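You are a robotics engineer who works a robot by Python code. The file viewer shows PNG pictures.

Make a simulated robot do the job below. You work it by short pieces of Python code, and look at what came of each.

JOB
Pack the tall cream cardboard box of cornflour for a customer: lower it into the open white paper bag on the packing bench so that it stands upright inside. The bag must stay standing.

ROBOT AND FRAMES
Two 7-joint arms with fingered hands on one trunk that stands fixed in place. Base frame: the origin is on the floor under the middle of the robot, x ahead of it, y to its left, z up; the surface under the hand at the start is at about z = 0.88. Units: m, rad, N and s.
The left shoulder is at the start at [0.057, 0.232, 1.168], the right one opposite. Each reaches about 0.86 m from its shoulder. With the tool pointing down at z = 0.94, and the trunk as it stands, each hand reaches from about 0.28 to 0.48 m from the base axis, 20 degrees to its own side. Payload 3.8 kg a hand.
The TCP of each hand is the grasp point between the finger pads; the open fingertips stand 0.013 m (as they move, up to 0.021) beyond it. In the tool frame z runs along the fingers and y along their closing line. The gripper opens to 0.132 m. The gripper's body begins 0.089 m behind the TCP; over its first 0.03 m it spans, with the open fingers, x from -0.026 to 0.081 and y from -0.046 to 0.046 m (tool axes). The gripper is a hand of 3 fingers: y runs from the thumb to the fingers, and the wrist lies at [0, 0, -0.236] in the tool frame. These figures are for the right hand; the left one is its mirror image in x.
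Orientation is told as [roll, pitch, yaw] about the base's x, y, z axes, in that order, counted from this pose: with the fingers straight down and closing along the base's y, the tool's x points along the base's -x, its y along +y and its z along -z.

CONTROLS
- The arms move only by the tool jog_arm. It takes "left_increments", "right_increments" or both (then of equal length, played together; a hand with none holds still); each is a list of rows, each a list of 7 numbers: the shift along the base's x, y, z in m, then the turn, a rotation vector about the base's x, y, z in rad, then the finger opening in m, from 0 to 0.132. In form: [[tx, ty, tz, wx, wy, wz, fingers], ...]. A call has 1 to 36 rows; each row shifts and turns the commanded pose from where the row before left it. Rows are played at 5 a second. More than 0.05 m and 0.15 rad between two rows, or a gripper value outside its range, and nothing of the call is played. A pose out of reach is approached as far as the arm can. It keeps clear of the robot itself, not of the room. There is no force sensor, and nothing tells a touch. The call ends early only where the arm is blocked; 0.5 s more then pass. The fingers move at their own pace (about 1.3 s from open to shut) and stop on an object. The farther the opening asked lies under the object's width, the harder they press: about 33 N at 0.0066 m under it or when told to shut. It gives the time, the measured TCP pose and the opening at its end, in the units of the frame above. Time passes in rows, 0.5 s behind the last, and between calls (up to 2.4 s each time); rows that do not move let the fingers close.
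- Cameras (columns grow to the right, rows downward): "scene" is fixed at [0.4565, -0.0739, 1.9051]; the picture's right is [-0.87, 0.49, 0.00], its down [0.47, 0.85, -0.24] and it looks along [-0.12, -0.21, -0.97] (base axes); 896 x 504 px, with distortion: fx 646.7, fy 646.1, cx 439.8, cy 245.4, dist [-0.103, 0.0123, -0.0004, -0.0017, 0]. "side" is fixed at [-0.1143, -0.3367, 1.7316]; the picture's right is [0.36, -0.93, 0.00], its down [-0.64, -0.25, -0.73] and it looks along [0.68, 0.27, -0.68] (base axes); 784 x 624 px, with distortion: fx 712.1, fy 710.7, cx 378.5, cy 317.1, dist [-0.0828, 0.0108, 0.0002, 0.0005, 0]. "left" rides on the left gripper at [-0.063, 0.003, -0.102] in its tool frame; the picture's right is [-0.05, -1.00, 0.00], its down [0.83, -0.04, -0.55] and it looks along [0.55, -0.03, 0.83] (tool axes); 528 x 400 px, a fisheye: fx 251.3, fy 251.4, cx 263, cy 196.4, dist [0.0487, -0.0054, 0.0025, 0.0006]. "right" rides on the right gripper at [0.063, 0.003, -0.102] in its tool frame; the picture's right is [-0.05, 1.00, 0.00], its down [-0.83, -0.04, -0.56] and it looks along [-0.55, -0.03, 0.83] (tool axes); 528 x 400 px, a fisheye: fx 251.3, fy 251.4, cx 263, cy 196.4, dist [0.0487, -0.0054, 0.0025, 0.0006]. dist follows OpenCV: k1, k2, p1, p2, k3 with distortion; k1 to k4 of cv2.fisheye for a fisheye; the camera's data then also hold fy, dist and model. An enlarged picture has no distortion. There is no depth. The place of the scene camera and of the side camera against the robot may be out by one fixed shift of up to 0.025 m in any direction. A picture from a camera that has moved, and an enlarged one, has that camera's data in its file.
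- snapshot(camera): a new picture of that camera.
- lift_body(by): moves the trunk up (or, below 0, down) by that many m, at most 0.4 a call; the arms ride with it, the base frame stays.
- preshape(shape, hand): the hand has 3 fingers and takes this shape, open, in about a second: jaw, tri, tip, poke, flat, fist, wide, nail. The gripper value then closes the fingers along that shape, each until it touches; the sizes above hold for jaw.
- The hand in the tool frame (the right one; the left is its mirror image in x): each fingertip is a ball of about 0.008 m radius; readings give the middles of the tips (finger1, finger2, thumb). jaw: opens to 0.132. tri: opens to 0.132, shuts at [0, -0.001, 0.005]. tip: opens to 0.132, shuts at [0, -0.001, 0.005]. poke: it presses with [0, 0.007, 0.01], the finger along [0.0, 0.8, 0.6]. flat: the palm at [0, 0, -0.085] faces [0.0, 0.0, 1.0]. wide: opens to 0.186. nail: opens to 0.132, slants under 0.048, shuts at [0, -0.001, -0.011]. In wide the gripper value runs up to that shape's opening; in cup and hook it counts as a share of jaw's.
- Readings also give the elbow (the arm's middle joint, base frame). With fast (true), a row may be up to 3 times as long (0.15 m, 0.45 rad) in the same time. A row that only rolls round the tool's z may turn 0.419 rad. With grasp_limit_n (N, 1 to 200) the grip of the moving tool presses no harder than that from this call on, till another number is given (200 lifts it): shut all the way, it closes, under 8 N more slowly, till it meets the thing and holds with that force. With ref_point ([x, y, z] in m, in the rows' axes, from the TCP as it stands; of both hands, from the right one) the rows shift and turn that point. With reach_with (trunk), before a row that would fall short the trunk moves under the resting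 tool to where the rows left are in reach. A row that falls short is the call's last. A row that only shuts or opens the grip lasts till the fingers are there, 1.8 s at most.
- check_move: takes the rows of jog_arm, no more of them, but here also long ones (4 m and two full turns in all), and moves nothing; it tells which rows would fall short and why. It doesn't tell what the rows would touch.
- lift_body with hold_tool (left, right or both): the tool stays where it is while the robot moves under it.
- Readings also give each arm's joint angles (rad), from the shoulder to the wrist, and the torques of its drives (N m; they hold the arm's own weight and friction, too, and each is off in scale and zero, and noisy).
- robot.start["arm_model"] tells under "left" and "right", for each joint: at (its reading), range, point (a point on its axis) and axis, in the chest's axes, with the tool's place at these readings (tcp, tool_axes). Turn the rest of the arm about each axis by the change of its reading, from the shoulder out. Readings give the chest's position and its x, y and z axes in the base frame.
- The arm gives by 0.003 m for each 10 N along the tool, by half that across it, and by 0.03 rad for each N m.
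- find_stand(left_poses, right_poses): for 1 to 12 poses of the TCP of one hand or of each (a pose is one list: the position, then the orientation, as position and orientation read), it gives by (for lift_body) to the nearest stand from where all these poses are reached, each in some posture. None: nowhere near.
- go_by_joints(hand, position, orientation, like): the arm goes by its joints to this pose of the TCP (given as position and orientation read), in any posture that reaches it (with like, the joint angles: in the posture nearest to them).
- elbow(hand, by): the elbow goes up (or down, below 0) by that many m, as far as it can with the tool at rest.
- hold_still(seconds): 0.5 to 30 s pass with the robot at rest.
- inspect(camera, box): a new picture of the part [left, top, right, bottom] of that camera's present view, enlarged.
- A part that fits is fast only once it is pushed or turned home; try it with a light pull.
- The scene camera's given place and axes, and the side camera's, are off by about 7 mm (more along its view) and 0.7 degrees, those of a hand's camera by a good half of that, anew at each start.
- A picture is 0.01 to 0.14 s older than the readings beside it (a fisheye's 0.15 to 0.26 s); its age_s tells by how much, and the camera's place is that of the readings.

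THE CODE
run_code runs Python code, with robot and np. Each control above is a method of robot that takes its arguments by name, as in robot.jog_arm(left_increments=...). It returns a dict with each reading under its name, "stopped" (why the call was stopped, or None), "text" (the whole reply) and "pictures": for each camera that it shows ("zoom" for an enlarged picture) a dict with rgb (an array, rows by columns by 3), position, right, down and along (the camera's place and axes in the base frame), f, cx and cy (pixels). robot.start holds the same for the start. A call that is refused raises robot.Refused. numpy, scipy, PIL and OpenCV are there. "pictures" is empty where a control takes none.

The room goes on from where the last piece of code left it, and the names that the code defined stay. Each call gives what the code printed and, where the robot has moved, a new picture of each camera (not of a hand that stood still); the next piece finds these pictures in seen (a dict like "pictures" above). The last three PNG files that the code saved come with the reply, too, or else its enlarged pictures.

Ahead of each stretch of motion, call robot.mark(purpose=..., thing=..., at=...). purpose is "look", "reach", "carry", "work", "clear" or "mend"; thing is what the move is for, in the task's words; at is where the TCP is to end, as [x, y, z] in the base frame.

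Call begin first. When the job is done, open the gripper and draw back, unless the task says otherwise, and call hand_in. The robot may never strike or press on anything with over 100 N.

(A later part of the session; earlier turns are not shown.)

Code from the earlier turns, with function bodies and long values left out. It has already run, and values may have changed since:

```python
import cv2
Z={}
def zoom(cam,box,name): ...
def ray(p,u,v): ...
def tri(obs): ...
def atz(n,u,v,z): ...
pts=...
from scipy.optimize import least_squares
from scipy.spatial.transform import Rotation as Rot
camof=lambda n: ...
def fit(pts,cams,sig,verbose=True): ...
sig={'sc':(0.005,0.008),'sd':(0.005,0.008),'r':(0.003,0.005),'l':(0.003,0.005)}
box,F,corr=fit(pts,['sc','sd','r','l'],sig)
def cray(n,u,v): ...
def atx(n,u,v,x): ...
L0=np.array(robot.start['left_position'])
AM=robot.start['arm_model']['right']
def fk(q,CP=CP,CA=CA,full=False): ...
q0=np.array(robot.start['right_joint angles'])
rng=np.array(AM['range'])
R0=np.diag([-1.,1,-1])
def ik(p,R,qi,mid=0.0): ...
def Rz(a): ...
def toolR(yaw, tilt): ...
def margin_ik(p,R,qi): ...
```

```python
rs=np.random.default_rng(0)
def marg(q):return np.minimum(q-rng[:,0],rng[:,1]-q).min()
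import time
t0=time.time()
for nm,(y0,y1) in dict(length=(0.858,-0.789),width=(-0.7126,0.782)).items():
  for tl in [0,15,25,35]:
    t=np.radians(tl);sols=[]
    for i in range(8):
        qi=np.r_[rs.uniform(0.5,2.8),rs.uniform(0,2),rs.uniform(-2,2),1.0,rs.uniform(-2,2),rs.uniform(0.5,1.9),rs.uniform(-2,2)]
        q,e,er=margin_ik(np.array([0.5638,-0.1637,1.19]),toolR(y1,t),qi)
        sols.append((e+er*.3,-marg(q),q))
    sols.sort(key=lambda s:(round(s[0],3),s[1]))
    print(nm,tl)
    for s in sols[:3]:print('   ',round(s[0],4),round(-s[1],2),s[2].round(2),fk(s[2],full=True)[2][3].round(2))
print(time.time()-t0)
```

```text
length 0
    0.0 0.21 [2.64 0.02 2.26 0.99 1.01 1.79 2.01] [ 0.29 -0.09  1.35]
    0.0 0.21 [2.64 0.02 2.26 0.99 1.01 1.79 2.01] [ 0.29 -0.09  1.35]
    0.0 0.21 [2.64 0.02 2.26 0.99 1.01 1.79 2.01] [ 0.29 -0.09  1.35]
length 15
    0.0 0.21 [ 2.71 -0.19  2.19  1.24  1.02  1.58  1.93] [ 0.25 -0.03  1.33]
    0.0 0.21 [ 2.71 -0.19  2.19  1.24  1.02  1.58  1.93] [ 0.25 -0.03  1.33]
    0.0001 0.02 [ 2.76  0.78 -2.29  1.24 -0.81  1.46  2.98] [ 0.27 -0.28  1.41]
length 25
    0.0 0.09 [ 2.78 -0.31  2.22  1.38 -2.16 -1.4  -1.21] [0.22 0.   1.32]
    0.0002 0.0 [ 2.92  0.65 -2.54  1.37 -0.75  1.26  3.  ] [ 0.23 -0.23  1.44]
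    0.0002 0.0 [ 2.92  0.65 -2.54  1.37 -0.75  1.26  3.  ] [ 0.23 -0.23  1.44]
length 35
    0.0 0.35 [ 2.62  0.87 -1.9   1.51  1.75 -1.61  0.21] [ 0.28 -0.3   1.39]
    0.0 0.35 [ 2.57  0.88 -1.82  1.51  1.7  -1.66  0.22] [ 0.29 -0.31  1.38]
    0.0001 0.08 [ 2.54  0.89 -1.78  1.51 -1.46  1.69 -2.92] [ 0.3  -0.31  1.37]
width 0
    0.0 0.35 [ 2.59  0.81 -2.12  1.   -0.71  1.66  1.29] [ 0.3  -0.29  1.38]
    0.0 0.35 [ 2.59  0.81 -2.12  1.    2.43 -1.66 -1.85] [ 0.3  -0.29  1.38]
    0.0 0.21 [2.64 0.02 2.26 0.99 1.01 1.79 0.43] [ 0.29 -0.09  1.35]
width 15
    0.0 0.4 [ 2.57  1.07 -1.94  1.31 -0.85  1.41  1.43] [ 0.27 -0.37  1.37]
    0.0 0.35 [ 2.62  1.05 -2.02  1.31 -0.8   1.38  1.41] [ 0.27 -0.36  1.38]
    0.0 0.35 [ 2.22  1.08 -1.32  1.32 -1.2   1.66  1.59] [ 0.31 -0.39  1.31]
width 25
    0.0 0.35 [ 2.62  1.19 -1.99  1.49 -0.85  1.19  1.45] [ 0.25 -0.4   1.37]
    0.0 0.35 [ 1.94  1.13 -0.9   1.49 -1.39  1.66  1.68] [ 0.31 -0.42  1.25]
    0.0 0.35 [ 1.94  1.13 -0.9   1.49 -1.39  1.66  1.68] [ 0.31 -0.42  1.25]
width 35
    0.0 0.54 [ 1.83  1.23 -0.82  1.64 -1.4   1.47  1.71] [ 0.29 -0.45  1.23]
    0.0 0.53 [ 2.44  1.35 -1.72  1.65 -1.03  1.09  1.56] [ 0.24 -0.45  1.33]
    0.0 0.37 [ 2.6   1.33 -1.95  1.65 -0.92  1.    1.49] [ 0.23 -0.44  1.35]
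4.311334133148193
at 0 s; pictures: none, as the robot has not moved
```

```python
BX=np.array([0.3656,-0.2822]);BG=np.array([0.5638,-0.1637])
y0,y1=0.858,2.353
q=np.array([2.2,1.3,-1.7,1.8,-0.8,1.6,1.3])
for qi in ([1.8,1.3,-1.2,1.8,-0.9,1.6,1.3],[2.4,1.3,-1.9,1.8,-0.8,1.6,1.3],[2.7,1.3,-2.2,1.8,-0.8,1.6,1.3]):
    q=np.array(qi);Q=[]
    for p,y in [([*BX,1.13],y0),([*BX,1.025],y0),([*BX,1.12],y0),([0.42,-0.29,1.19],(y0+y1)/2),([0.46,-0.265,1.195],y1),([*BG,1.195],y1),([*BG,1.025],y1)]:
        q,e,er=margin_ik(np.array(p),toolR(y,0),q);Q.append(q)
        print('   ',np.round(p,3),q.round(2),round(e,4),round(er,3),fk(q,full=True)[2][3].round(2))
    for s in np.linspace(0,1,9):
        a,b,P=fk(q0+(Q[0]-q0)*s,full=True);print('      path',a.round(3),b[:,2].round(2),P[3].round(2))
```

```text
[ 0.366 -0.282  1.13 ] [ 2.62  1.63 -1.83  2.06 -0.99  1.68  1.62] 0.0 0.0 [ 0.16 -0.5   1.32]
    [ 0.366 -0.282  1.025] [ 2.62  1.63 -2.15  2.23 -1.17  1.37  1.64] 0.0 0.0 [ 0.17 -0.5   1.31]
    [ 0.366 -0.282  1.12 ] [ 2.62  1.63 -1.85  2.08 -1.01  1.65  1.62] 0.0 0.0 [ 0.16 -0.5   1.32]
    [ 0.42 -0.29  1.19] [ 2.67  1.47 -1.86  1.72 -0.96  1.78  0.71] 0.0 0.0 [ 0.19 -0.47  1.35]
    [ 0.46  -0.265  1.195] [ 2.66  1.32 -1.92  1.56 -0.93  1.73 -0.09] 0.0 0.0 [ 0.22 -0.43  1.37]
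    [ 0.564 -0.164  1.195] [ 2.61  0.79 -2.17  0.98 -0.67  1.66 -0.3 ] 0.0 0.0 [ 0.29 -0.28  1.38]
    [ 0.564 -0.164  1.025] [ 2.45  0.86 -2.22  1.36 -0.79  1.23 -0.16] 0.0 0.0 [ 0.32 -0.32  1.34]
      path [ 0.24  -0.286  1.309] [ 0.  0. -1.] [ 0.03 -0.44  1.4 ]
      path [ 0.248 -0.332  1.293] [ 0.06  0.1  -0.99] [ 0.01 -0.47  1.36]
      path [ 0.262 -0.362  1.266] [ 0.09  0.2  -0.98] [ 0.01 -0.5   1.33]
      path [ 0.283 -0.373  1.233] [ 0.09  0.27 -0.96] [ 0.03 -0.52  1.3 ]
      path [ 0.307 -0.365  1.202] [ 0.06  0.31 -0.95] [ 0.06 -0.54  1.27]
      path [ 0.33  -0.344  1.175] [ 0.02  0.31 -0.95] [ 0.09 -0.54  1.26]
      path [ 0.347 -0.317  1.154] [-0.02  0.25 -0.97] [ 0.12 -0.53  1.27]
      path [ 0.359 -0.294  1.139] [-0.02  0.14 -0.99] [ 0.15 -0.52  1.29]
      path [ 0.366 -0.282  1.13 ] [ 0.  0. -1.] [ 0.16 -0.5   1.32]
    [ 0.366 -0.282  1.13 ] [ 2.62  1.63 -1.83  2.06 -0.99  1.68  1.62] 0.0 0.0 [ 0.16 -0.5   1.32]
    [ 0.366 -0.282  1.025] [ 2.62  1.63 -2.15  2.23 -1.17  1.37  1.64] 0.0 0.0 [ 0.17 -0.5   1.31]
    [ 0.366 -0.282  1.12 ] [ 2.62  1.63 -1.85  2.08 -1.01  1.65  1.62] 0.0 0.0 [ 0.16 -0.5   1.32]
    [ 0.42 -0.29  1.19] [ 2.67  1.47 -1.86  1.72 -0.96  1.78  0.71] 0.0 0.0 [ 0.19 -0.47  1.35]
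    [ 0.46  -0.265  1.195] [ 2.66  1.32 -1.92  1.56 -0.93  1.73 -0.09] 0.0 0.0 [ 0.22 -0.43  1.37]
    [ 0.564 -0.164  1.195] [ 2.61  0.79 -2.17  0.98 -0.67  1.66 -0.3 ] 0.0 0.0 [ 0.29 -0.28  1.38]
    [ 0.564 -0.164  1.025] [ 2.45  0.86 -2.22  1.36 -0.79  1.23 -0.16] 0.0 0.0 [ 0.32 -0.32  1.34]
      path [ 0.24  -0.286  1.309] [ 0.  0. -1.] [ 0.03 -0.44  1.4 ]
      path [ 0.248 -0.332  1.293] [ 0.06  0.1  -0.99] [ 0.01 -0.47  1.36]
      path [ 0.262 -0.362  1.266] [ 0.09  0.2  -0.98] [ 0.01 -0.5   1.33]
      path [ 0.283 -0.373  1.233] [ 0.09  0.27 -0.96] [ 0.03 -0.52  1.3 ]
      path [ 0.307 -0.365  1.202] [ 0.06  0.31 -0.95] [ 0.06 -0.54  1.27]
      path [ 0.33  -0.344  1.175] [ 0.02  0.31 -0.95] [ 0.09 -0.54  1.26]
      path [ 0.347 -0.317  1.154] [-0.02  0.25 -0.97] [ 0.12 -0.53  1.27]
      path [ 0.359 -0.294  1.139] [-0.02  0.14 -0.99] [ 0.15 -0.52  1.29]
      path [ 0.366 -0.282  1.13 ] [ 0.  0. -1.] [ 0.16 -0.5   1.32]
    [ 0.366 -0.282  1.13 ] [ 2.62  1.63 -1.83  2.06 -0.99  1.68  1.62] 0.0 0.0 [ 0.16 -0.5   1.32]
    [ 0.366 -0.282  1.025] [ 2.62  1.63 -2.15  2.23 -1.17  1.37  1.64] 0.0 0.0 [ 0.17 -0.5   1.31]
    [ 0.366 -0.282  1.12 ] [ 2.62  1.63 -1.85  2.08 -1.01  1.65  1.62] 0.0 0.0 [ 0.16 -0.5   1.32]
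    [ 0.42 -0.29  1.19] [ 2.67  1.47 -1.86  1.72 -0.96  1.78  0.71] 0.0 0.0 [ 0.19 -0.47  1.35]
    [ 0.46  -0.265  1.195] [ 2.66  1.32 -1.92  1.56 -0.93  1.73 -0.09] 0.0 0.0 [ 0.22 -0.43  1.37]
    [ 0.564 -0.164  1.195] [ 2.61  0.79 -2.17  0.98 -0.67  1.66 -0.3 ] 0.0 0.0 [ 0.29 -0.28  1.38]
    [ 0.564 -0.164  1.025] [ 2.45  0.86 -2.22  1.36 -0.79  1.23 -0.16] 0.0 0.0 [ 0.32 -0.32  1.34]
      path [ 0.24  -0.286  1.309] [ 0.  0. -1.] [ 0.03 -0.44  1.4 ]
      path [ 0.248 -0.332  1.293] [ 0.06  0.1  -0.99] [ 0.01 -0.47  1.36]
      path [ 0.262 -0.362  1.266] [ 0.09  0.2  -0.98] [ 0.01 -0.5   1.33]
      path [ 0.283 -0.373  1.233] [ 0.09  0.27 -0.96] [ 0.03 -0.52  1.3 ]
      path [ 0.307 -0.365  1.202] [ 0.06  0.31 -0.95] [ 0.06 -0.54  1.27]
      path [ 0.33  -0.344  1.175] [ 0.02  0.31 -0.95] [ 0.09 -0.54  1.26]
      path [ 0.347 -0.317  1.154] [-0.02  0.25 -0.97] [ 0.12 -0.53  1.27]
      path [ 0.359 -0.294  1.139] [-0.02  0.14 -0.99] [ 0.15 -0.52  1.29]
      path [ 0.366 -0.282  1.13 ] [ 0.  0. -1.] [ 0.16 -0.5   1.32]
at 0 s; pictures: none, as the robot has not moved
```

```python
robot.mark(purpose="reach",thing="tall cream cardboard box of cornflour",at=[0.3656,-0.2822,1.025])
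r=robot.go_by_joints(hand="right",position=[0.3656,-0.2822,1.125],orientation=[0,0,0.858],like=[2.62,1.63,-1.83,2.06,-0.99,1.68,1.62])
print(r['text'])
```

```text
t: 4.3
left_position: [0.3028, -0.0308, 1.2906]
left_orientation: [0.0, 0.001, 0.002]
left_width: 0.132
left_shape: jaw
left_fingertips: [[-0.0122, 0.0732, 0.0052], [0.0123, 0.0745, 0.0048], [-0.0003, -0.0748, 0.0043]]
left_joint angles: [2.538, 0.632, -1.019, 1.421, -0.874, 2.012, 0.072]
left_joint torques: [13.37, 5.28, 5.73, -3.23, -0.01, -0.03, -0.02]
left_elbow: [0.3002, 0.2313, 1.3816]
right_position: [0.366, -0.282, 1.1244]
right_orientation: [-0.004, 0.0, 0.854]
right_width: 0.132
right_shape: jaw
right_fingertips: [[0.0124, 0.0734, 0.0046], [-0.0119, 0.074, 0.0049], [0.0001, -0.0752, 0.0034]]
right_joint angles: [2.555, 1.635, -1.758, 2.07, -1.005, 1.689, 1.635]
right_joint torques: [7.68, -3.13, 5.49, -2.18, 0.05, 0.11, 0.09]
right_elbow: [0.1665, -0.502, 1.3104]
trunk travel left (down, up): [-0.439, 0.043]
chest position: [0.0159, 0.0009, 1.1429]
chest axes: [[0.953, 0.0, -0.3031], [0.0, 1.0, -0.0002], [0.3031, 0.0002, 0.953]]
at 4 s; pictures: scene, right, side
```

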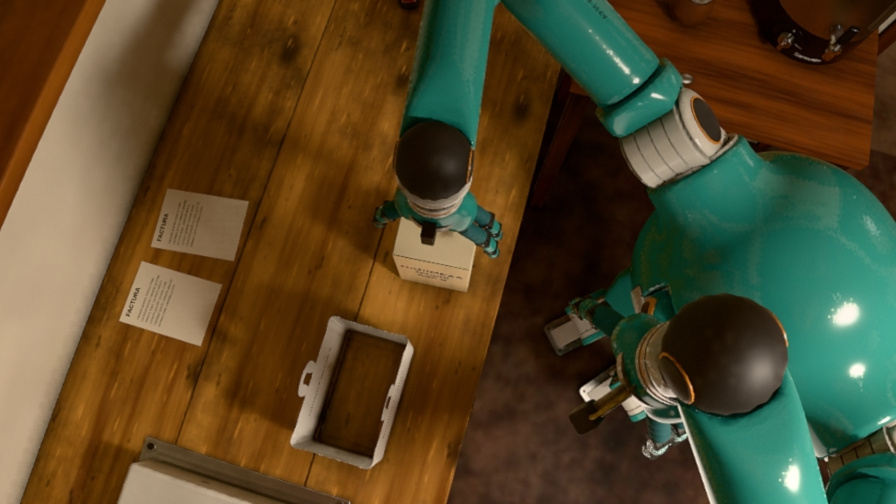

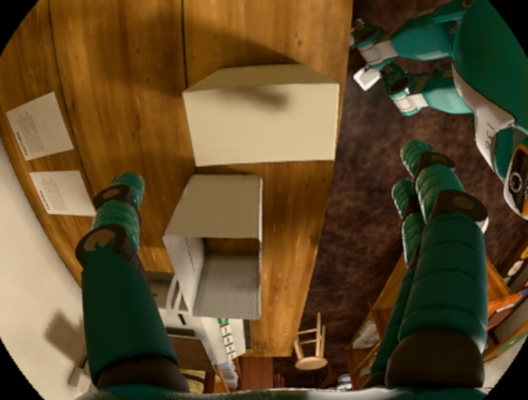

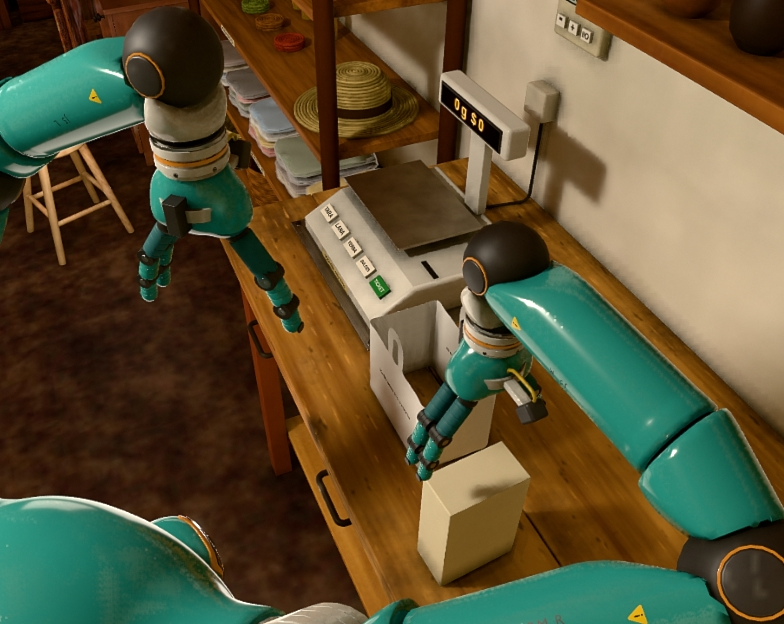

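```python
zoom('right',[170,40,350,190],'r_box2')
zoom('right',[140,160,300,335],'r_bag2')
zoom('side',[350,285,510,445],'sd_bag2')
```

```text
r_box2 {'position': array([ 0.3219, -0.3274,  1.2266]), 'right': array([-0.7189,  0.6951, -0.0027]), 'down': array([0.5766, 0.5987, 0.5559]), 'along': array([ 0.3881,  0.3981, -0.8313]), 'f': 625.9, 'cx': 273.5, 'cy': 501.8, 'age_s': 0.23, 'rgb': (528, 528, 3)}
r_bag2 {'position': array([ 0.3219, -0.3274,  1.2266]), 'right': array([-0.7189,  0.6951, -0.0027]), 'down': array([0.5766, 0.5987, 0.5559]), 'along': array([ 0.3881,  0.3981, -0.8313]), 'f': 650.2, 'cx': 400.0, 'cy': 101.5, 'age_s': 0.23, 'rgb': (528, 528, 3)}
sd_bag2 {'position': array([-0.1143, -0.3367,  1.7316]), 'right': array([ 0.3642, -0.9313,  0.    ]), 'down': array([-0.6356, -0.2485, -0.7309]), 'along': array([ 0.6807,  0.2662, -0.6825]), 'f': 2784.1, 'cx': 189.4, 'cy': 125.9, 'age_s': 0.101, 'rgb': (630, 784, 3)}
at 4 s; pictures: r_box2.png, r_bag2.png, sd_bag2.png
```

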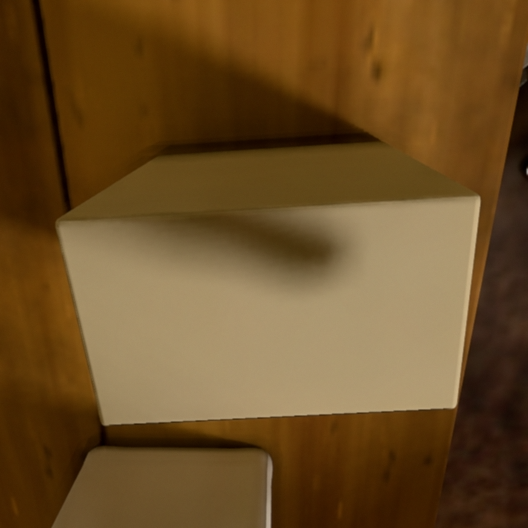

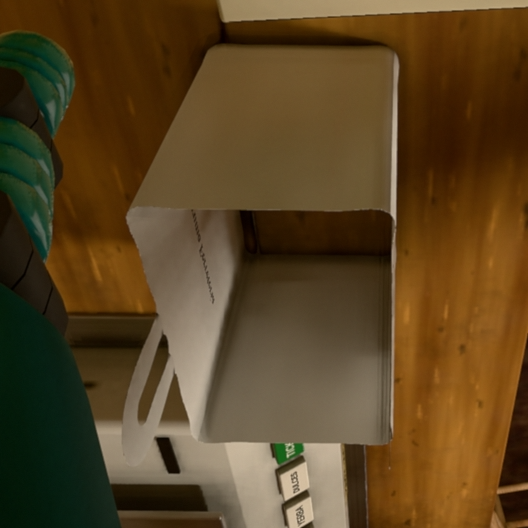

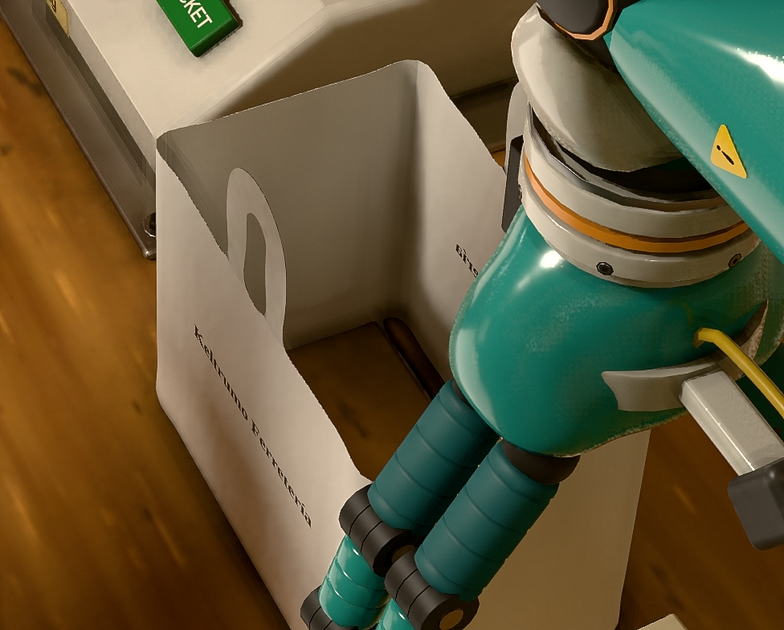

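```python
for k,o in dict(A=('r_box2',481,195),B=('r_box2',458,408),C=('r_box2',103,426),D=('r_box2',55,220),Ab=('r_box2',381,141),Db=('r_box2',160,155),
   bagA=('r_bag2',393,213),bagD=('r_bag2',128,211),bagB=('r_bag2',390,443),bagC=('r_bag2',199,441),bagAb=('r_bag2',395,48),bagDb=('r_bag2',212,46),hfar=('r_bag2',132,463)).items():
    pts[k].append(o)
pts['bagC'].append(('sd_bag2',420,61)); pts['hnear'].append(('sd_bag2',237,168))
cams=['sc','sd','r','l']
def camR(n):p=Z[n];return np.array([p['right'],p['down'],p['along']]).T
def fit2(pts):
    free=[k for k in pts if k not in ('A','B','C','D','Ab','Bb','Cb','Db')]
    pre=[(k,n,*ray(Z[n],u,v),camR(n)) for k,obs in pts.items() for n,u,v in obs]
    def res(x):
        cx,cy,yaw,L,W,H,z0=x[:7];sh=x[7:10];cp=x[10:34].reshape(-1,6);fp=x[34:].reshape(-1,3)
        e1=np.array([np.cos(yaw),np.sin(yaw),0]);e2=np.array([-np.sin(yaw),np.cos(yaw),0]);P={}
        for k,(s1,s2) in dict(A=(-1,-1),B=(-1,1),C=(1,1),D=(1,-1)).items():
            q=np.array([cx,cy,z0])+e1*s1*L/2+e2*s2*W/2;P[k+'b']=q;P[k]=q+[0,0,H]
        P.update({k:fp[i] for i,k in enumerate(free)});r=[]
        for k,n,o,d,C in pre:
            c=camof(n);i=cams.index(c)
            o=o+C@cp[i,:3]+(sh if c in('sc','sd') else 0);d=Rot.from_rotvec(C@cp[i,3:]).apply(d)
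            r+=list(np.cross(P[k]-o,d)/(0.001 if k not in free else 0.002))
        for i,c in enumerate(cams): r+=list(cp[i,:3]/sig[c][0])+list(cp[i,3:]/sig[c][1])
        r+=list(sh/0.012);r.append((z0-0.88)/0.005);return np.array(r)
    x0=np.r_[box,np.zeros(27),np.concatenate([tri(pts[k])[0] for k in free])]
    s=least_squares(res,x0,loss='soft_l1');x=s.x
    print('box',x[:7].round(4),'shift',x[7:10].round(4),'cost',s.cost);cp=x[10:34].reshape(-1,6);print(cp.round(4))
    F={k:x[34+3*i:37+3*i] for i,k in enumerate(free)}
    for k in F:print(k,F[k].round(4))
    print('sd',np.sqrt(np.diag(np.linalg.inv(s.jac.T@s.jac)))[:7].round(4))
    return x[:7],F,cp,x[7:10]
box2,F2,cp2,sh2=fit2(pts)
bc=np.mean([F2['bag'+k] for k in 'ABCD'],0);ax=F2['bagB']+F2['bagC']-F2['bagA']-F2['bagD']
print('bag',bc,np.arctan2(ax[1],ax[0]),np.linalg.norm(ax)/2)
# fingertip check in right camera
def cray(n,u,v):
    o,d=ray(Z[n],u,v);C=camR(n);c=camof(n);i=cams.index(c)
    return o+C@cp2[i,:3]+(sh2 if c in('sc','sd') else 0),Rot.from_rotvec(C@cp2[i,3:]).apply(d)
def proj(p,X,c):
    C=np.array([p['right'],p['down'],p['along']]).T;i=cams.index(c)
    o=np.array(p['position'])+C@cp2[i,:3]+(sh2 if c in('sc','sd') else 0)
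    C2=Rot.from_rotvec(C@cp2[i,3:]).as_matrix()@C
    Y=(np.atleast_2d(X)-o)@C2
    K=np.array([[p['f'],0,p['cx']],[0,p.get('fy',p['f']),p['cy']],[0,0,1.]])
    if p.get('model')=='fisheye': return cv2.fisheye.projectPoints(Y[None].astype(float),np.zeros(3),np.zeros(3),K,np.array(p['dist']))[0][0]
    return cv2.projectPoints(Y.astype(float),np.zeros(3),np.zeros(3),K,np.array(p.get('dist',np.zeros(5))))[0][:,0]
def toolpose(r):
    return np.array(r['right_position']),Rot.from_euler('xyz',r['right_orientation']).as_matrix()@R0
p,R=toolpose(r);tips=p+np.array(r['right_fingertips'])@R.T
for c,n in (('r','right'),('sc','scene'),('sd','side')):print(n,proj(seen[n],tips,c).round(1))
```

```text
box [ 0.3687 -0.2852 -0.7125  0.108   0.0583  0.1666  0.8826] shift [ 0.007  -0.0109 -0.001 ] cost 17.20601702721539
[[-0.0005  0.0003  0.0004  0.0035 -0.0104  0.0019]
 [ 0.0015 -0.0003 -0.0002  0.0025  0.0015 -0.0015]
 [-0.0025  0.0036  0.0067 -0.0027 -0.0049 -0.0016]
 [ 0.0016  0.0004  0.      0.0005 -0.0002  0.002 ]]
bagA [ 0.4628 -0.193   1.0269]
bagD [ 0.5408 -0.2686  1.0254]
bagB [ 0.5916 -0.0649  1.0237]
bagC [ 0.668  -0.1422  1.0244]
bagAb [ 0.4652 -0.1912  0.8836]
bagDb [ 0.5454 -0.2678  0.8781]
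hfar [ 0.6169 -0.1972  1.0749]
hnear [ 0.5383 -0.1167  1.0744]
sd [0.0013 0.0013 0.0049 0.0008 0.0006 0.0018 0.0041]
bag [ 0.56579524 -0.16717229  1.02509856] 0.7825881113917766 0.18049055922088533
right [[418.1 147.3]
 [408.  188.8]
 [124.3 183. ]]
scene [[497.2 231.3]
 [494.1 249.8]
 [379.9 217. ]]
side [[426.7 475.8]
 [414.4 458.9]
 [537.4 413.9]]
at 4 s; pictures: none, as the robot has not moved
```

```python
rows=[[0.0012,-0.0012,-0.018,0,0,0,0.132],[0.0017,-0.0016,-0.028,0,0,0,0.132],[0,0,-0.022,0,0,0,0.132],[0,0,-0.014,0,0,0,0.132],[0,0,-0.007,0,0,0,0.132],[0,0,0,0,0,0,0.132],[0,0,0,0,0,0,0.09]]
robot.mark(purpose="reach",thing="tall cream cardboard box of cornflour",at=[0.3685,-0.285,1.036])
r=robot.jog_arm(right_increments=rows,grasp_limit_n=24)
print(r['stopped']);print('\n'.join(l for l in r['text'].split('\n') if not l.startswith('left')))
zoom('side',[380,390,570,600],'sd_g')
zoom('scene',[360,170,520,310],'sc_g')
```

```text
None
t: 6.9
right_position: [0.3687, -0.2857, 1.0344]
right_orientation: [-0.003, 0.0, 0.854]
right_width: 0.1055
right_shape: jaw
right_fingertips: [[0.012, 0.059, 0.006], [-0.0124, 0.059, 0.0057], [0.0008, -0.0609, 0.0051]]
right_joint angles: [2.37, 1.663, -1.81, 2.21, -1.168, 1.484, 1.66]
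right_joint torques: [7.96, -2.02, 5.2, -1.64, -0.08, -0.08, 0.05]
right_elbow: [0.1735, -0.5095, 1.2865]
right joints allow a turn about the tool's z of: [1.396, -4.712]
trunk travel left (down, up): [-0.439, 0.043]
chest position: [0.016, 0.0008, 1.1428]
chest axes: [[0.9529, 0.0, -0.3032], [0.0, 1.0, -0.0001], [0.3032, 0.0001, 0.9529]]
sd_g {'position': array([-0.1143, -0.3367,  1.7316]), 'right': array([ 0.3642, -0.9313,  0.    ]), 'down': array([-0.6356, -0.2485, -0.7309]), 'along': array([ 0.6807,  0.2662, -0.6825]), 'f': 2078.2, 'cx': 105.1, 'cy': -213.4, 'age_s': 0.1, 'rgb': (630, 784, 3)}
sc_g {'position': array([ 0.4565, -0.0739,  1.9051]), 'right': array([-0.873 ,  0.4877,  0.    ]), 'down': array([ 0.4732,  0.847 , -0.2423]), 'along': array([-0.1182, -0.2115, -0.9702]), 'f': 2325.5, 'cx': 446.9, 'cy': 272.1, 'age_s': 0.114, 'rgb': (506, 896, 3)}
at 7 s; pictures: scene, right, side, sd_g.png, sc_g.png
```

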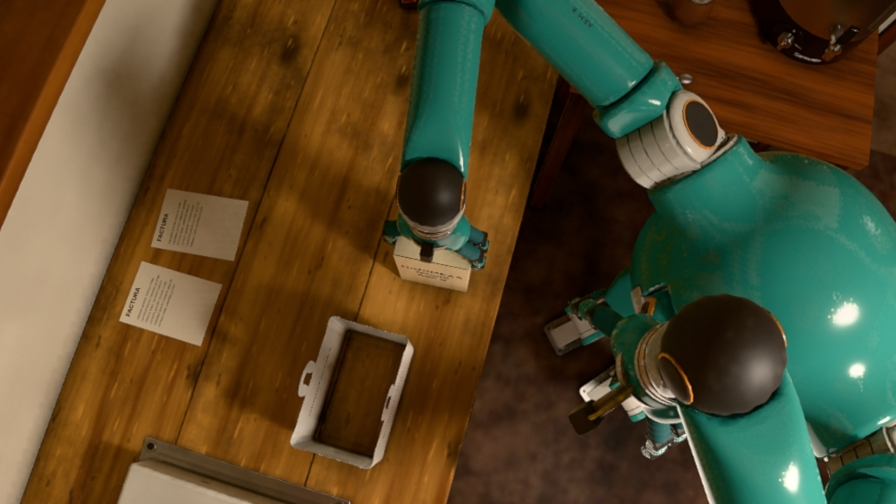

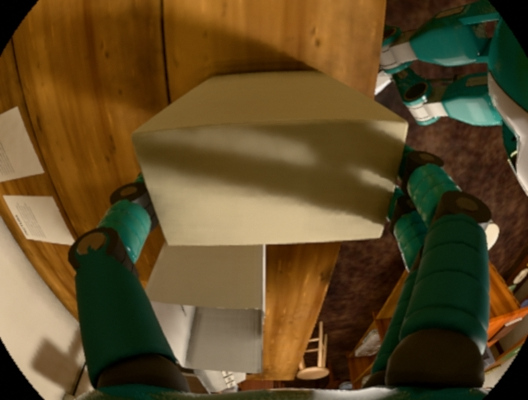

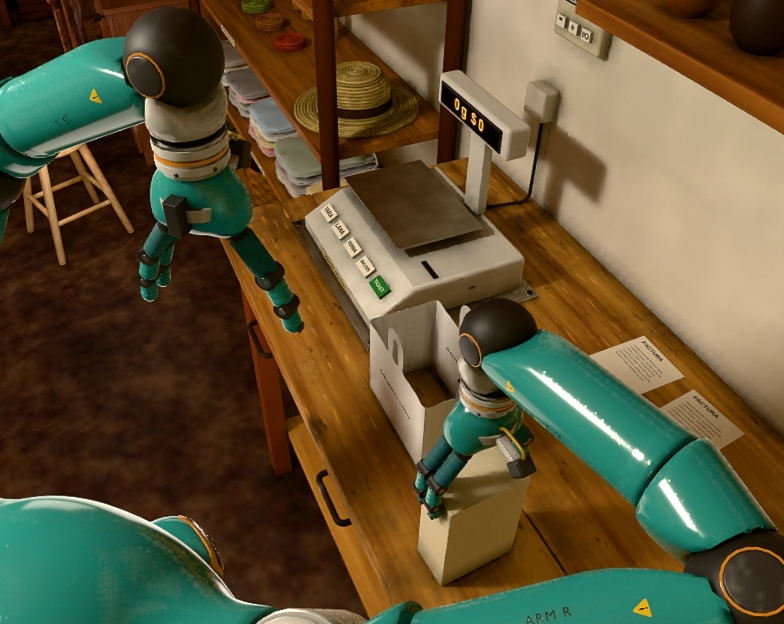

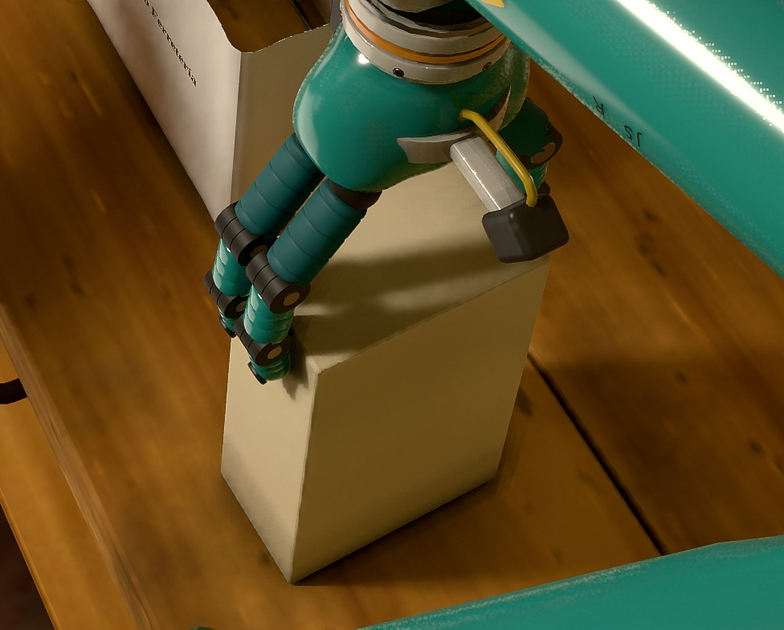

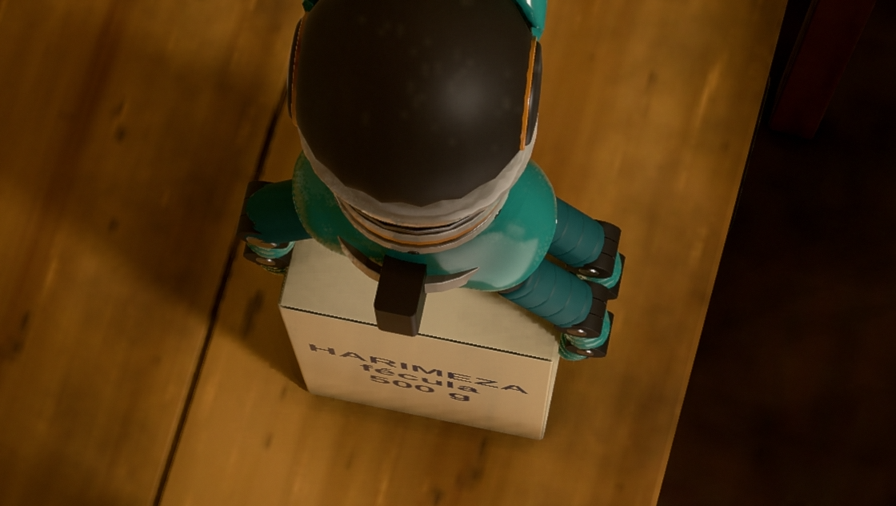

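```python
from scipy.interpolate import PchipInterpolator
g_img=seen['right']['rgb'].copy(); g_r=r
bagc=np.array([0.5658,-0.1672]);byaw=0.7826
U=np.array([np.cos(byaw),np.sin(byaw)]);V=np.array([np.sin(byaw),-np.cos(byaw)])
cur=np.array([0.3685,-0.285,1.036,0.858])
print((cur[:2]-bagc)@U,(cur[:2]-bagc)@V)
lift=[[0,0,0.006,0,0,0,0.09],[0,0,0.014,0,0,0,0.09],[0,0,0.018,0,0,0,0.09],[0,0,0.012,0,0,0,0.09]]
def carry_rows(start):
    a0=(start[:2]-bagc)@U;b0=(start[:2]-bagc)@V;yf=byaw+np.pi/2
    T=[0,4,8,12,15,18,21]
    a=PchipInterpolator(T,[a0,a0+0.002,a0+0.018,-0.160,-0.10,-0.035,0.0])
    b=PchipInterpolator(T,[b0,b0+0.008,b0+0.032,-0.003,0,0,0])
    z=PchipInterpolator(T,[start[2],1.15,1.195,1.208,1.208,1.208,1.203])
    yw=PchipInterpolator(T,[start[3],start[3]+0.38,start[3]+0.90,yf-0.10,yf,yf,yf])
    t=np.arange(22);P=np.c_[bagc+np.outer(a(t),U)+np.outer(b(t),V),z(t),yw(t)]
    d=np.diff(P,axis=0)
    return [[*map(float,x[:3]),0,0,float(x[3]),0.09] for x in d],P
rows,P=carry_rows(cur+[0,0,0.05,0]);print(P.round(3));print(np.abs(np.array(rows)).max(0))
print(robot.check_move(right_increments=lift+rows+[[0,0,-0.04,0,0,0,0.09]]*4)['text'])
```

```text
-0.2229657730048617 -0.055591312885598126
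[[ 0.368 -0.285  1.086  0.858]
 [ 0.369 -0.285  1.104  0.94 ]
 [ 0.371 -0.286  1.121  1.032]
 [ 0.373 -0.288  1.136  1.131]
 [ 0.376 -0.289  1.15   1.238]
 [ 0.38  -0.291  1.164  1.357]
 [ 0.387 -0.293  1.177  1.489]
 [ 0.395 -0.295  1.188  1.626]
 [ 0.404 -0.295  1.195  1.758]
 [ 0.413 -0.294  1.2    1.897]
 [ 0.425 -0.291  1.204  2.044]
 [ 0.438 -0.286  1.207  2.171]
 [ 0.45  -0.278  1.208  2.253]
 [ 0.464 -0.267  1.208  2.302]
 [ 0.479 -0.253  1.208  2.339]
 [ 0.495 -0.238  1.208  2.353]
 [ 0.511 -0.222  1.208  2.353]
 [ 0.528 -0.205  1.208  2.353]
 [ 0.541 -0.192  1.208  2.353]
 [ 0.551 -0.182  1.207  2.353]
 [ 0.56  -0.173  1.205  2.353]
 [ 0.566 -0.167  1.203  2.353]]
[0.01652425 0.01643203 0.01785887 0.         0.         0.14638723
 0.09      ]
every row is in reach
right fingertips at the last pose, as now bent (base frame): [[0.533, -0.217, 1.037], [0.516, -0.2, 1.037], [0.609, -0.124, 1.038]]
at 7 s; pictures: scene, side
```

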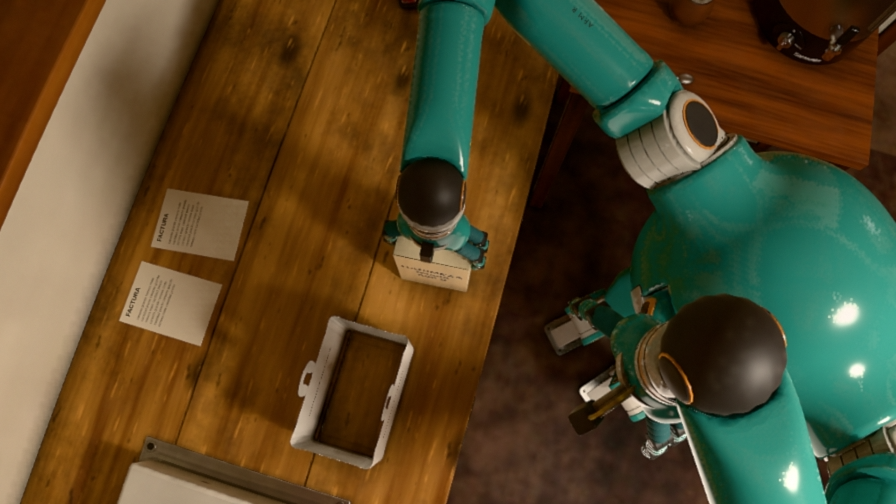

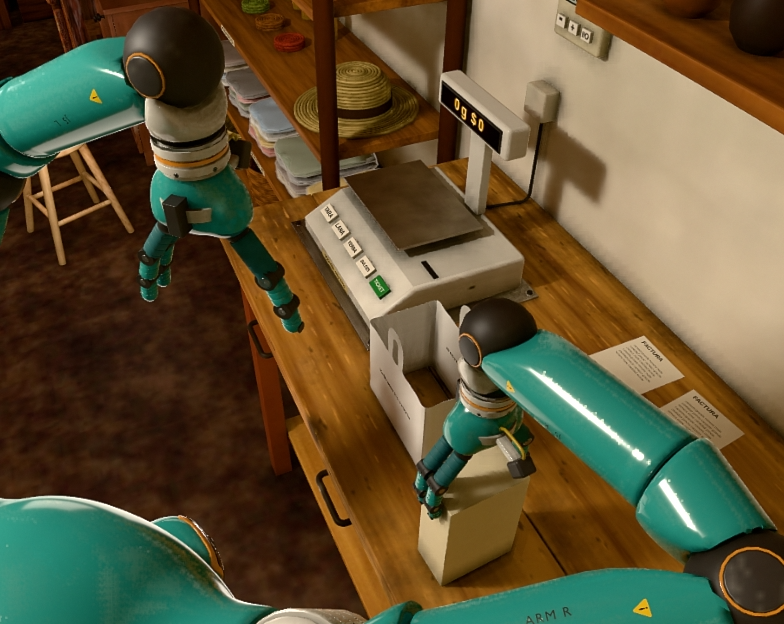

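```python
def show(r):print(r['stopped']);print('\n'.join(l for l in r['text'].split('\n') if not l.startswith('left')))
robot.mark(purpose="carry",thing="tall cream cardboard box of cornflour",at=[0.5658,-0.1672,1.036])
r=robot.jog_arm(right_increments=lift);show(r)
```

```text
None
t: 8.0
right_position: [0.368, -0.2855, 1.0863]
right_orientation: [-0.003, 0.0, 0.854]
right_width: 0.1043
right_shape: jaw
right_fingertips: [[0.012, 0.059, 0.006], [-0.0124, 0.059, 0.0057], [0.0008, -0.0609, 0.0051]]
right_joint angles: [2.449, 1.656, -1.759, 2.135, -1.077, 1.6, 1.637]
right_joint torques: [9.71, -2.14, 6.64, -2.83, -0.04, 0.06, 0.02]
right_elbow: [0.1652, -0.5058, 1.3007]
right joints allow a turn about the tool's z of: [1.396, -4.712]
trunk travel left (down, up): [-0.439, 0.043]
chest position: [0.0161, 0.0002, 1.1442]
chest axes: [[0.9546, 0.0, -0.2978], [0.0, 1.0, 0.0001], [0.2978, -0.0001, 0.9546]]
at 8 s; pictures: scene, right, side
```

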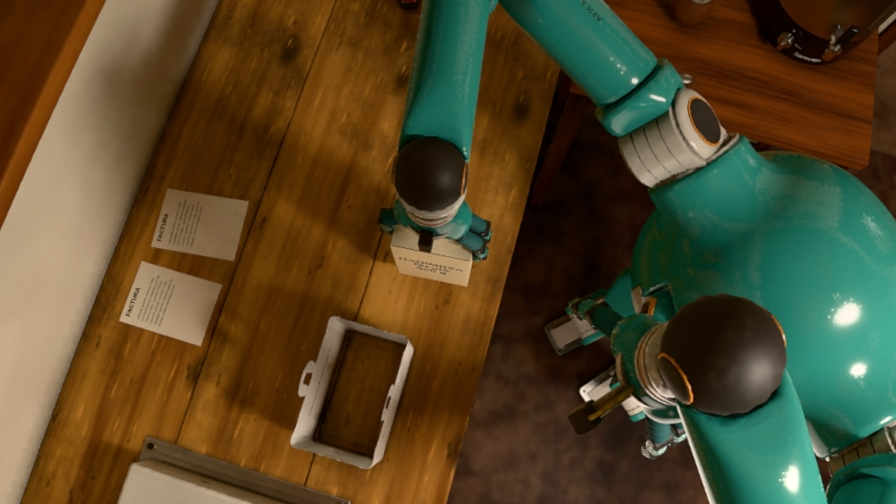

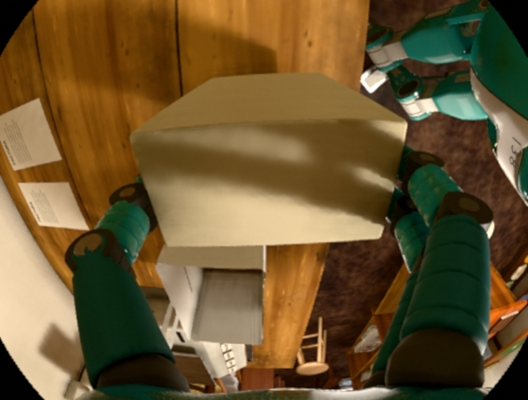

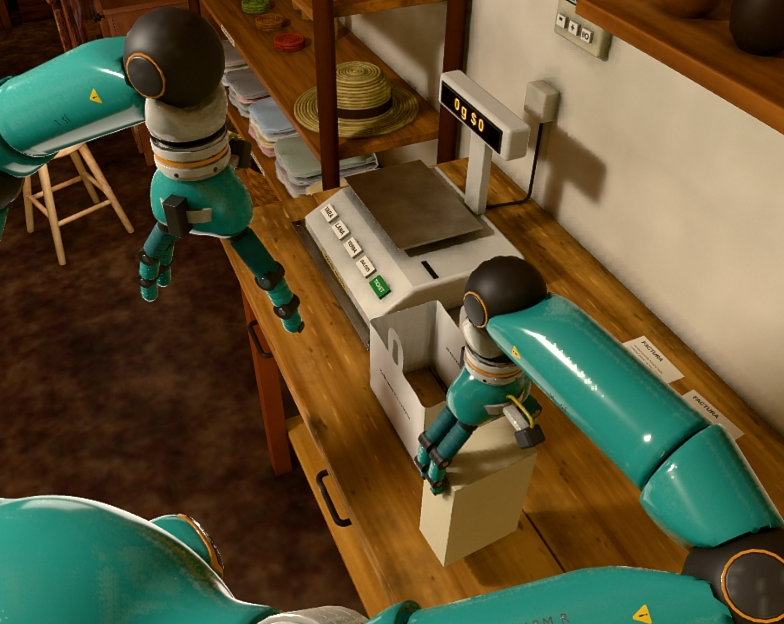

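```python
r=robot.jog_arm(right_increments=rows);show(r)
zoom('scene',[260,300,450,490],'sc_o')
zoom('side',[330,200,560,480],'sd_o')
zoom('right',[150,0,390,140],'r_o')
```

```text
None
t: 12.7
right_position: [0.5647, -0.169, 1.2038]
right_orientation: [-0.001, 0.001, 2.355]
right_width: 0.089
right_shape: jaw
right_fingertips: [[0.0126, 0.0533, 0.0056], [-0.0118, 0.0522, 0.0049], [-0.0011, -0.0538, 0.0038]]
right_joint angles: [2.388, 0.857, -1.595, 0.937, -1.087, 1.878, -0.166]
right_joint torques: [15.83, 2.98, 4.34, -1.64, -0.04, -0.08, 0.08]
right_elbow: [0.3224, -0.3078, 1.3335]
right joints allow a turn about the tool's z of: [3.316, -2.793]
trunk travel left (down, up): [-0.439, 0.043]
chest position: [0.0161, -0.0005, 1.1432]
chest axes: [[0.9529, 0.0, -0.3031], [0.0, 1.0, 0.0], [0.3031, 0.0, 0.9529]]
sc_o {'position': array([ 0.4565, -0.0739,  1.9051]), 'right': array([-0.873 ,  0.4877,  0.    ]), 'down': array([ 0.4732,  0.847 , -0.2423]), 'along': array([-0.1182, -0.2115, -0.9702]), 'f': 1669.6, 'cx': 671.4, 'cy': -141.3, 'age_s': 0.101, 'rgb': (506, 896, 3)}
sd_o {'position': array([-0.1143, -0.3367,  1.7316]), 'right': array([ 0.3642, -0.9313,  0.    ]), 'down': array([-0.6356, -0.2485, -0.7309]), 'along': array([ 0.6807,  0.2662, -0.6825]), 'f': 1584.9, 'cx': 242.3, 'cy': 263.1, 'age_s': 0.086, 'rgb': (630, 784, 3)}
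r_o {'position': array([ 0.6076, -0.2145,  1.3044]), 'right': array([-7.443e-01, -6.679e-01,  3.000e-04]), 'down': array([-0.5561,  0.6199,  0.5537]), 'along': array([-0.37  ,  0.4119, -0.8327]), 'f': 415.0, 'cx': 245.5, 'cy': 529.3, 'age_s': 0.248, 'rgb': (528, 528, 3)}
at 13 s; pictures: scene, right, side, sc_o.png, sd_o.png, r_o.png
```

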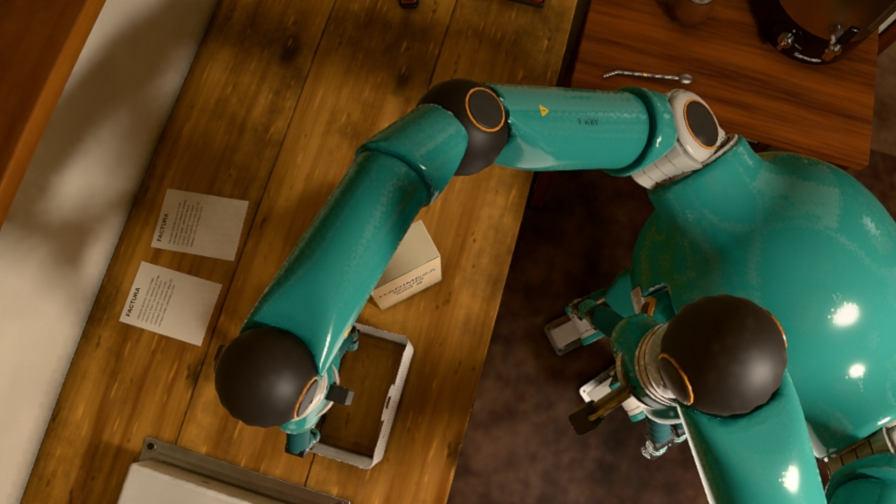

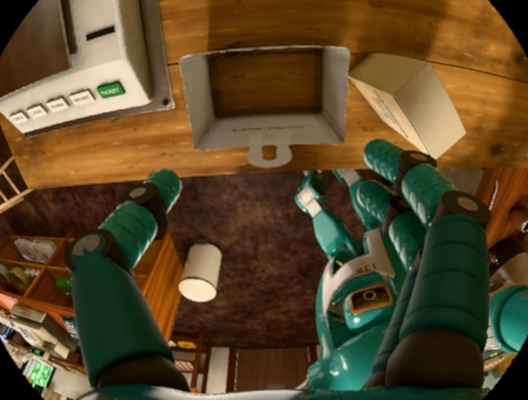

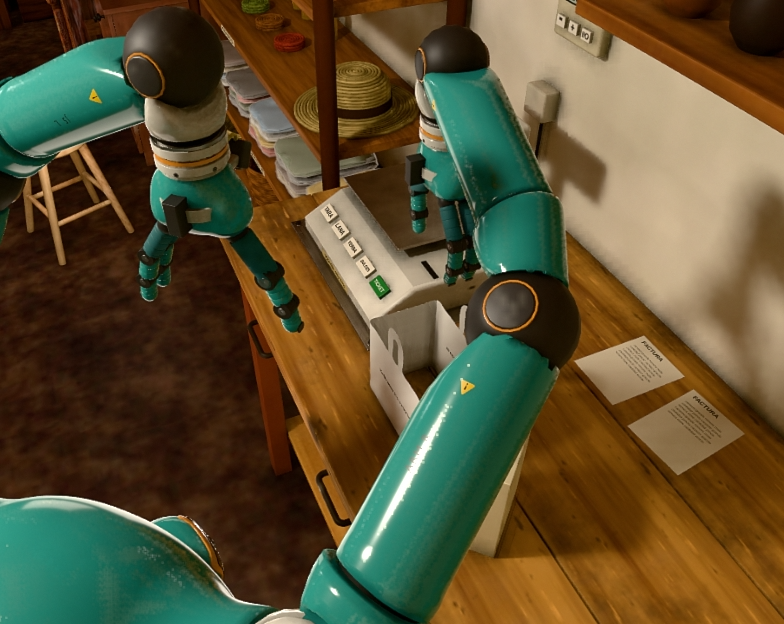

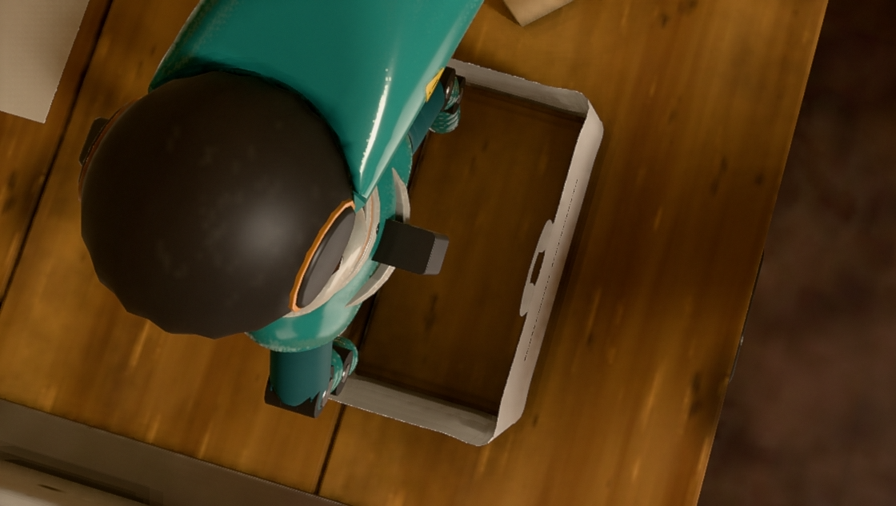

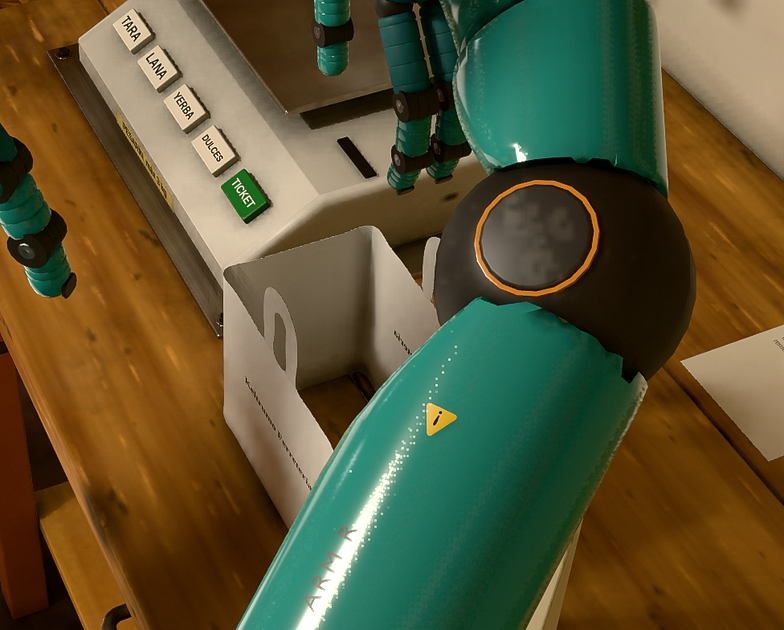

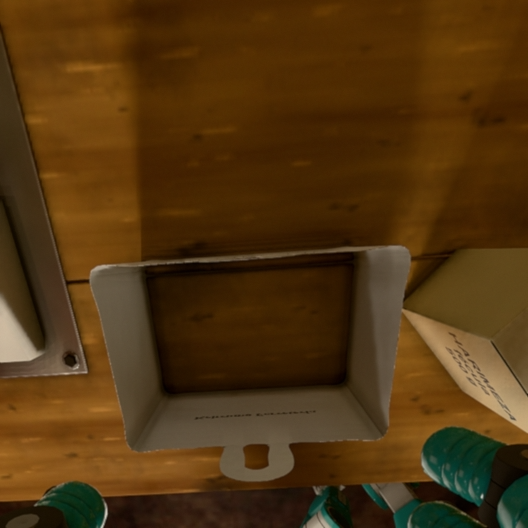

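```python
zoom('right',[340,35,480,175],'r_box3')
zoom('scene',[350,200,470,330],'sc_box3')
zoom('left',[340,10,480,130],'l_box3')
S3=dict(seen); r3=r
```

```text
r_box3 {'position': array([ 0.6076, -0.2145,  1.3044]), 'right': array([-7.443e-01, -6.679e-01,  3.000e-04]), 'down': array([-0.5561,  0.6199,  0.5537]), 'along': array([-0.37  ,  0.4119, -0.8327]), 'f': 523.6, 'cx': -165.3, 'cy': 544.4, 'age_s': 0.248, 'rgb': (528, 528, 3)}
sc_box3 {'position': array([ 0.4565, -0.0739,  1.9051]), 'right': array([-0.873 ,  0.4877,  0.    ]), 'down': array([ 0.4732,  0.847 , -0.2423]), 'along': array([-0.1182, -0.2115, -0.9702]), 'f': 2505.5, 'cx': 563.7, 'cy': 176.1, 'age_s': 0.101, 'rgb': (506, 896, 3)}
l_box3 {'position': array([ 0.3649, -0.0266,  1.3923]), 'right': array([ 5.310e-02, -9.986e-01,  3.000e-04]), 'down': array([-0.8313, -0.0441,  0.5541]), 'along': array([-0.5533, -0.0297, -0.8324]), 'f': 481.8, 'cx': -155.2, 'cy': 623.7, 'age_s': 0.247, 'rgb': (528, 528, 3)}
at 13 s; pictures: r_box3.png, sc_box3.png, l_box3.png
```

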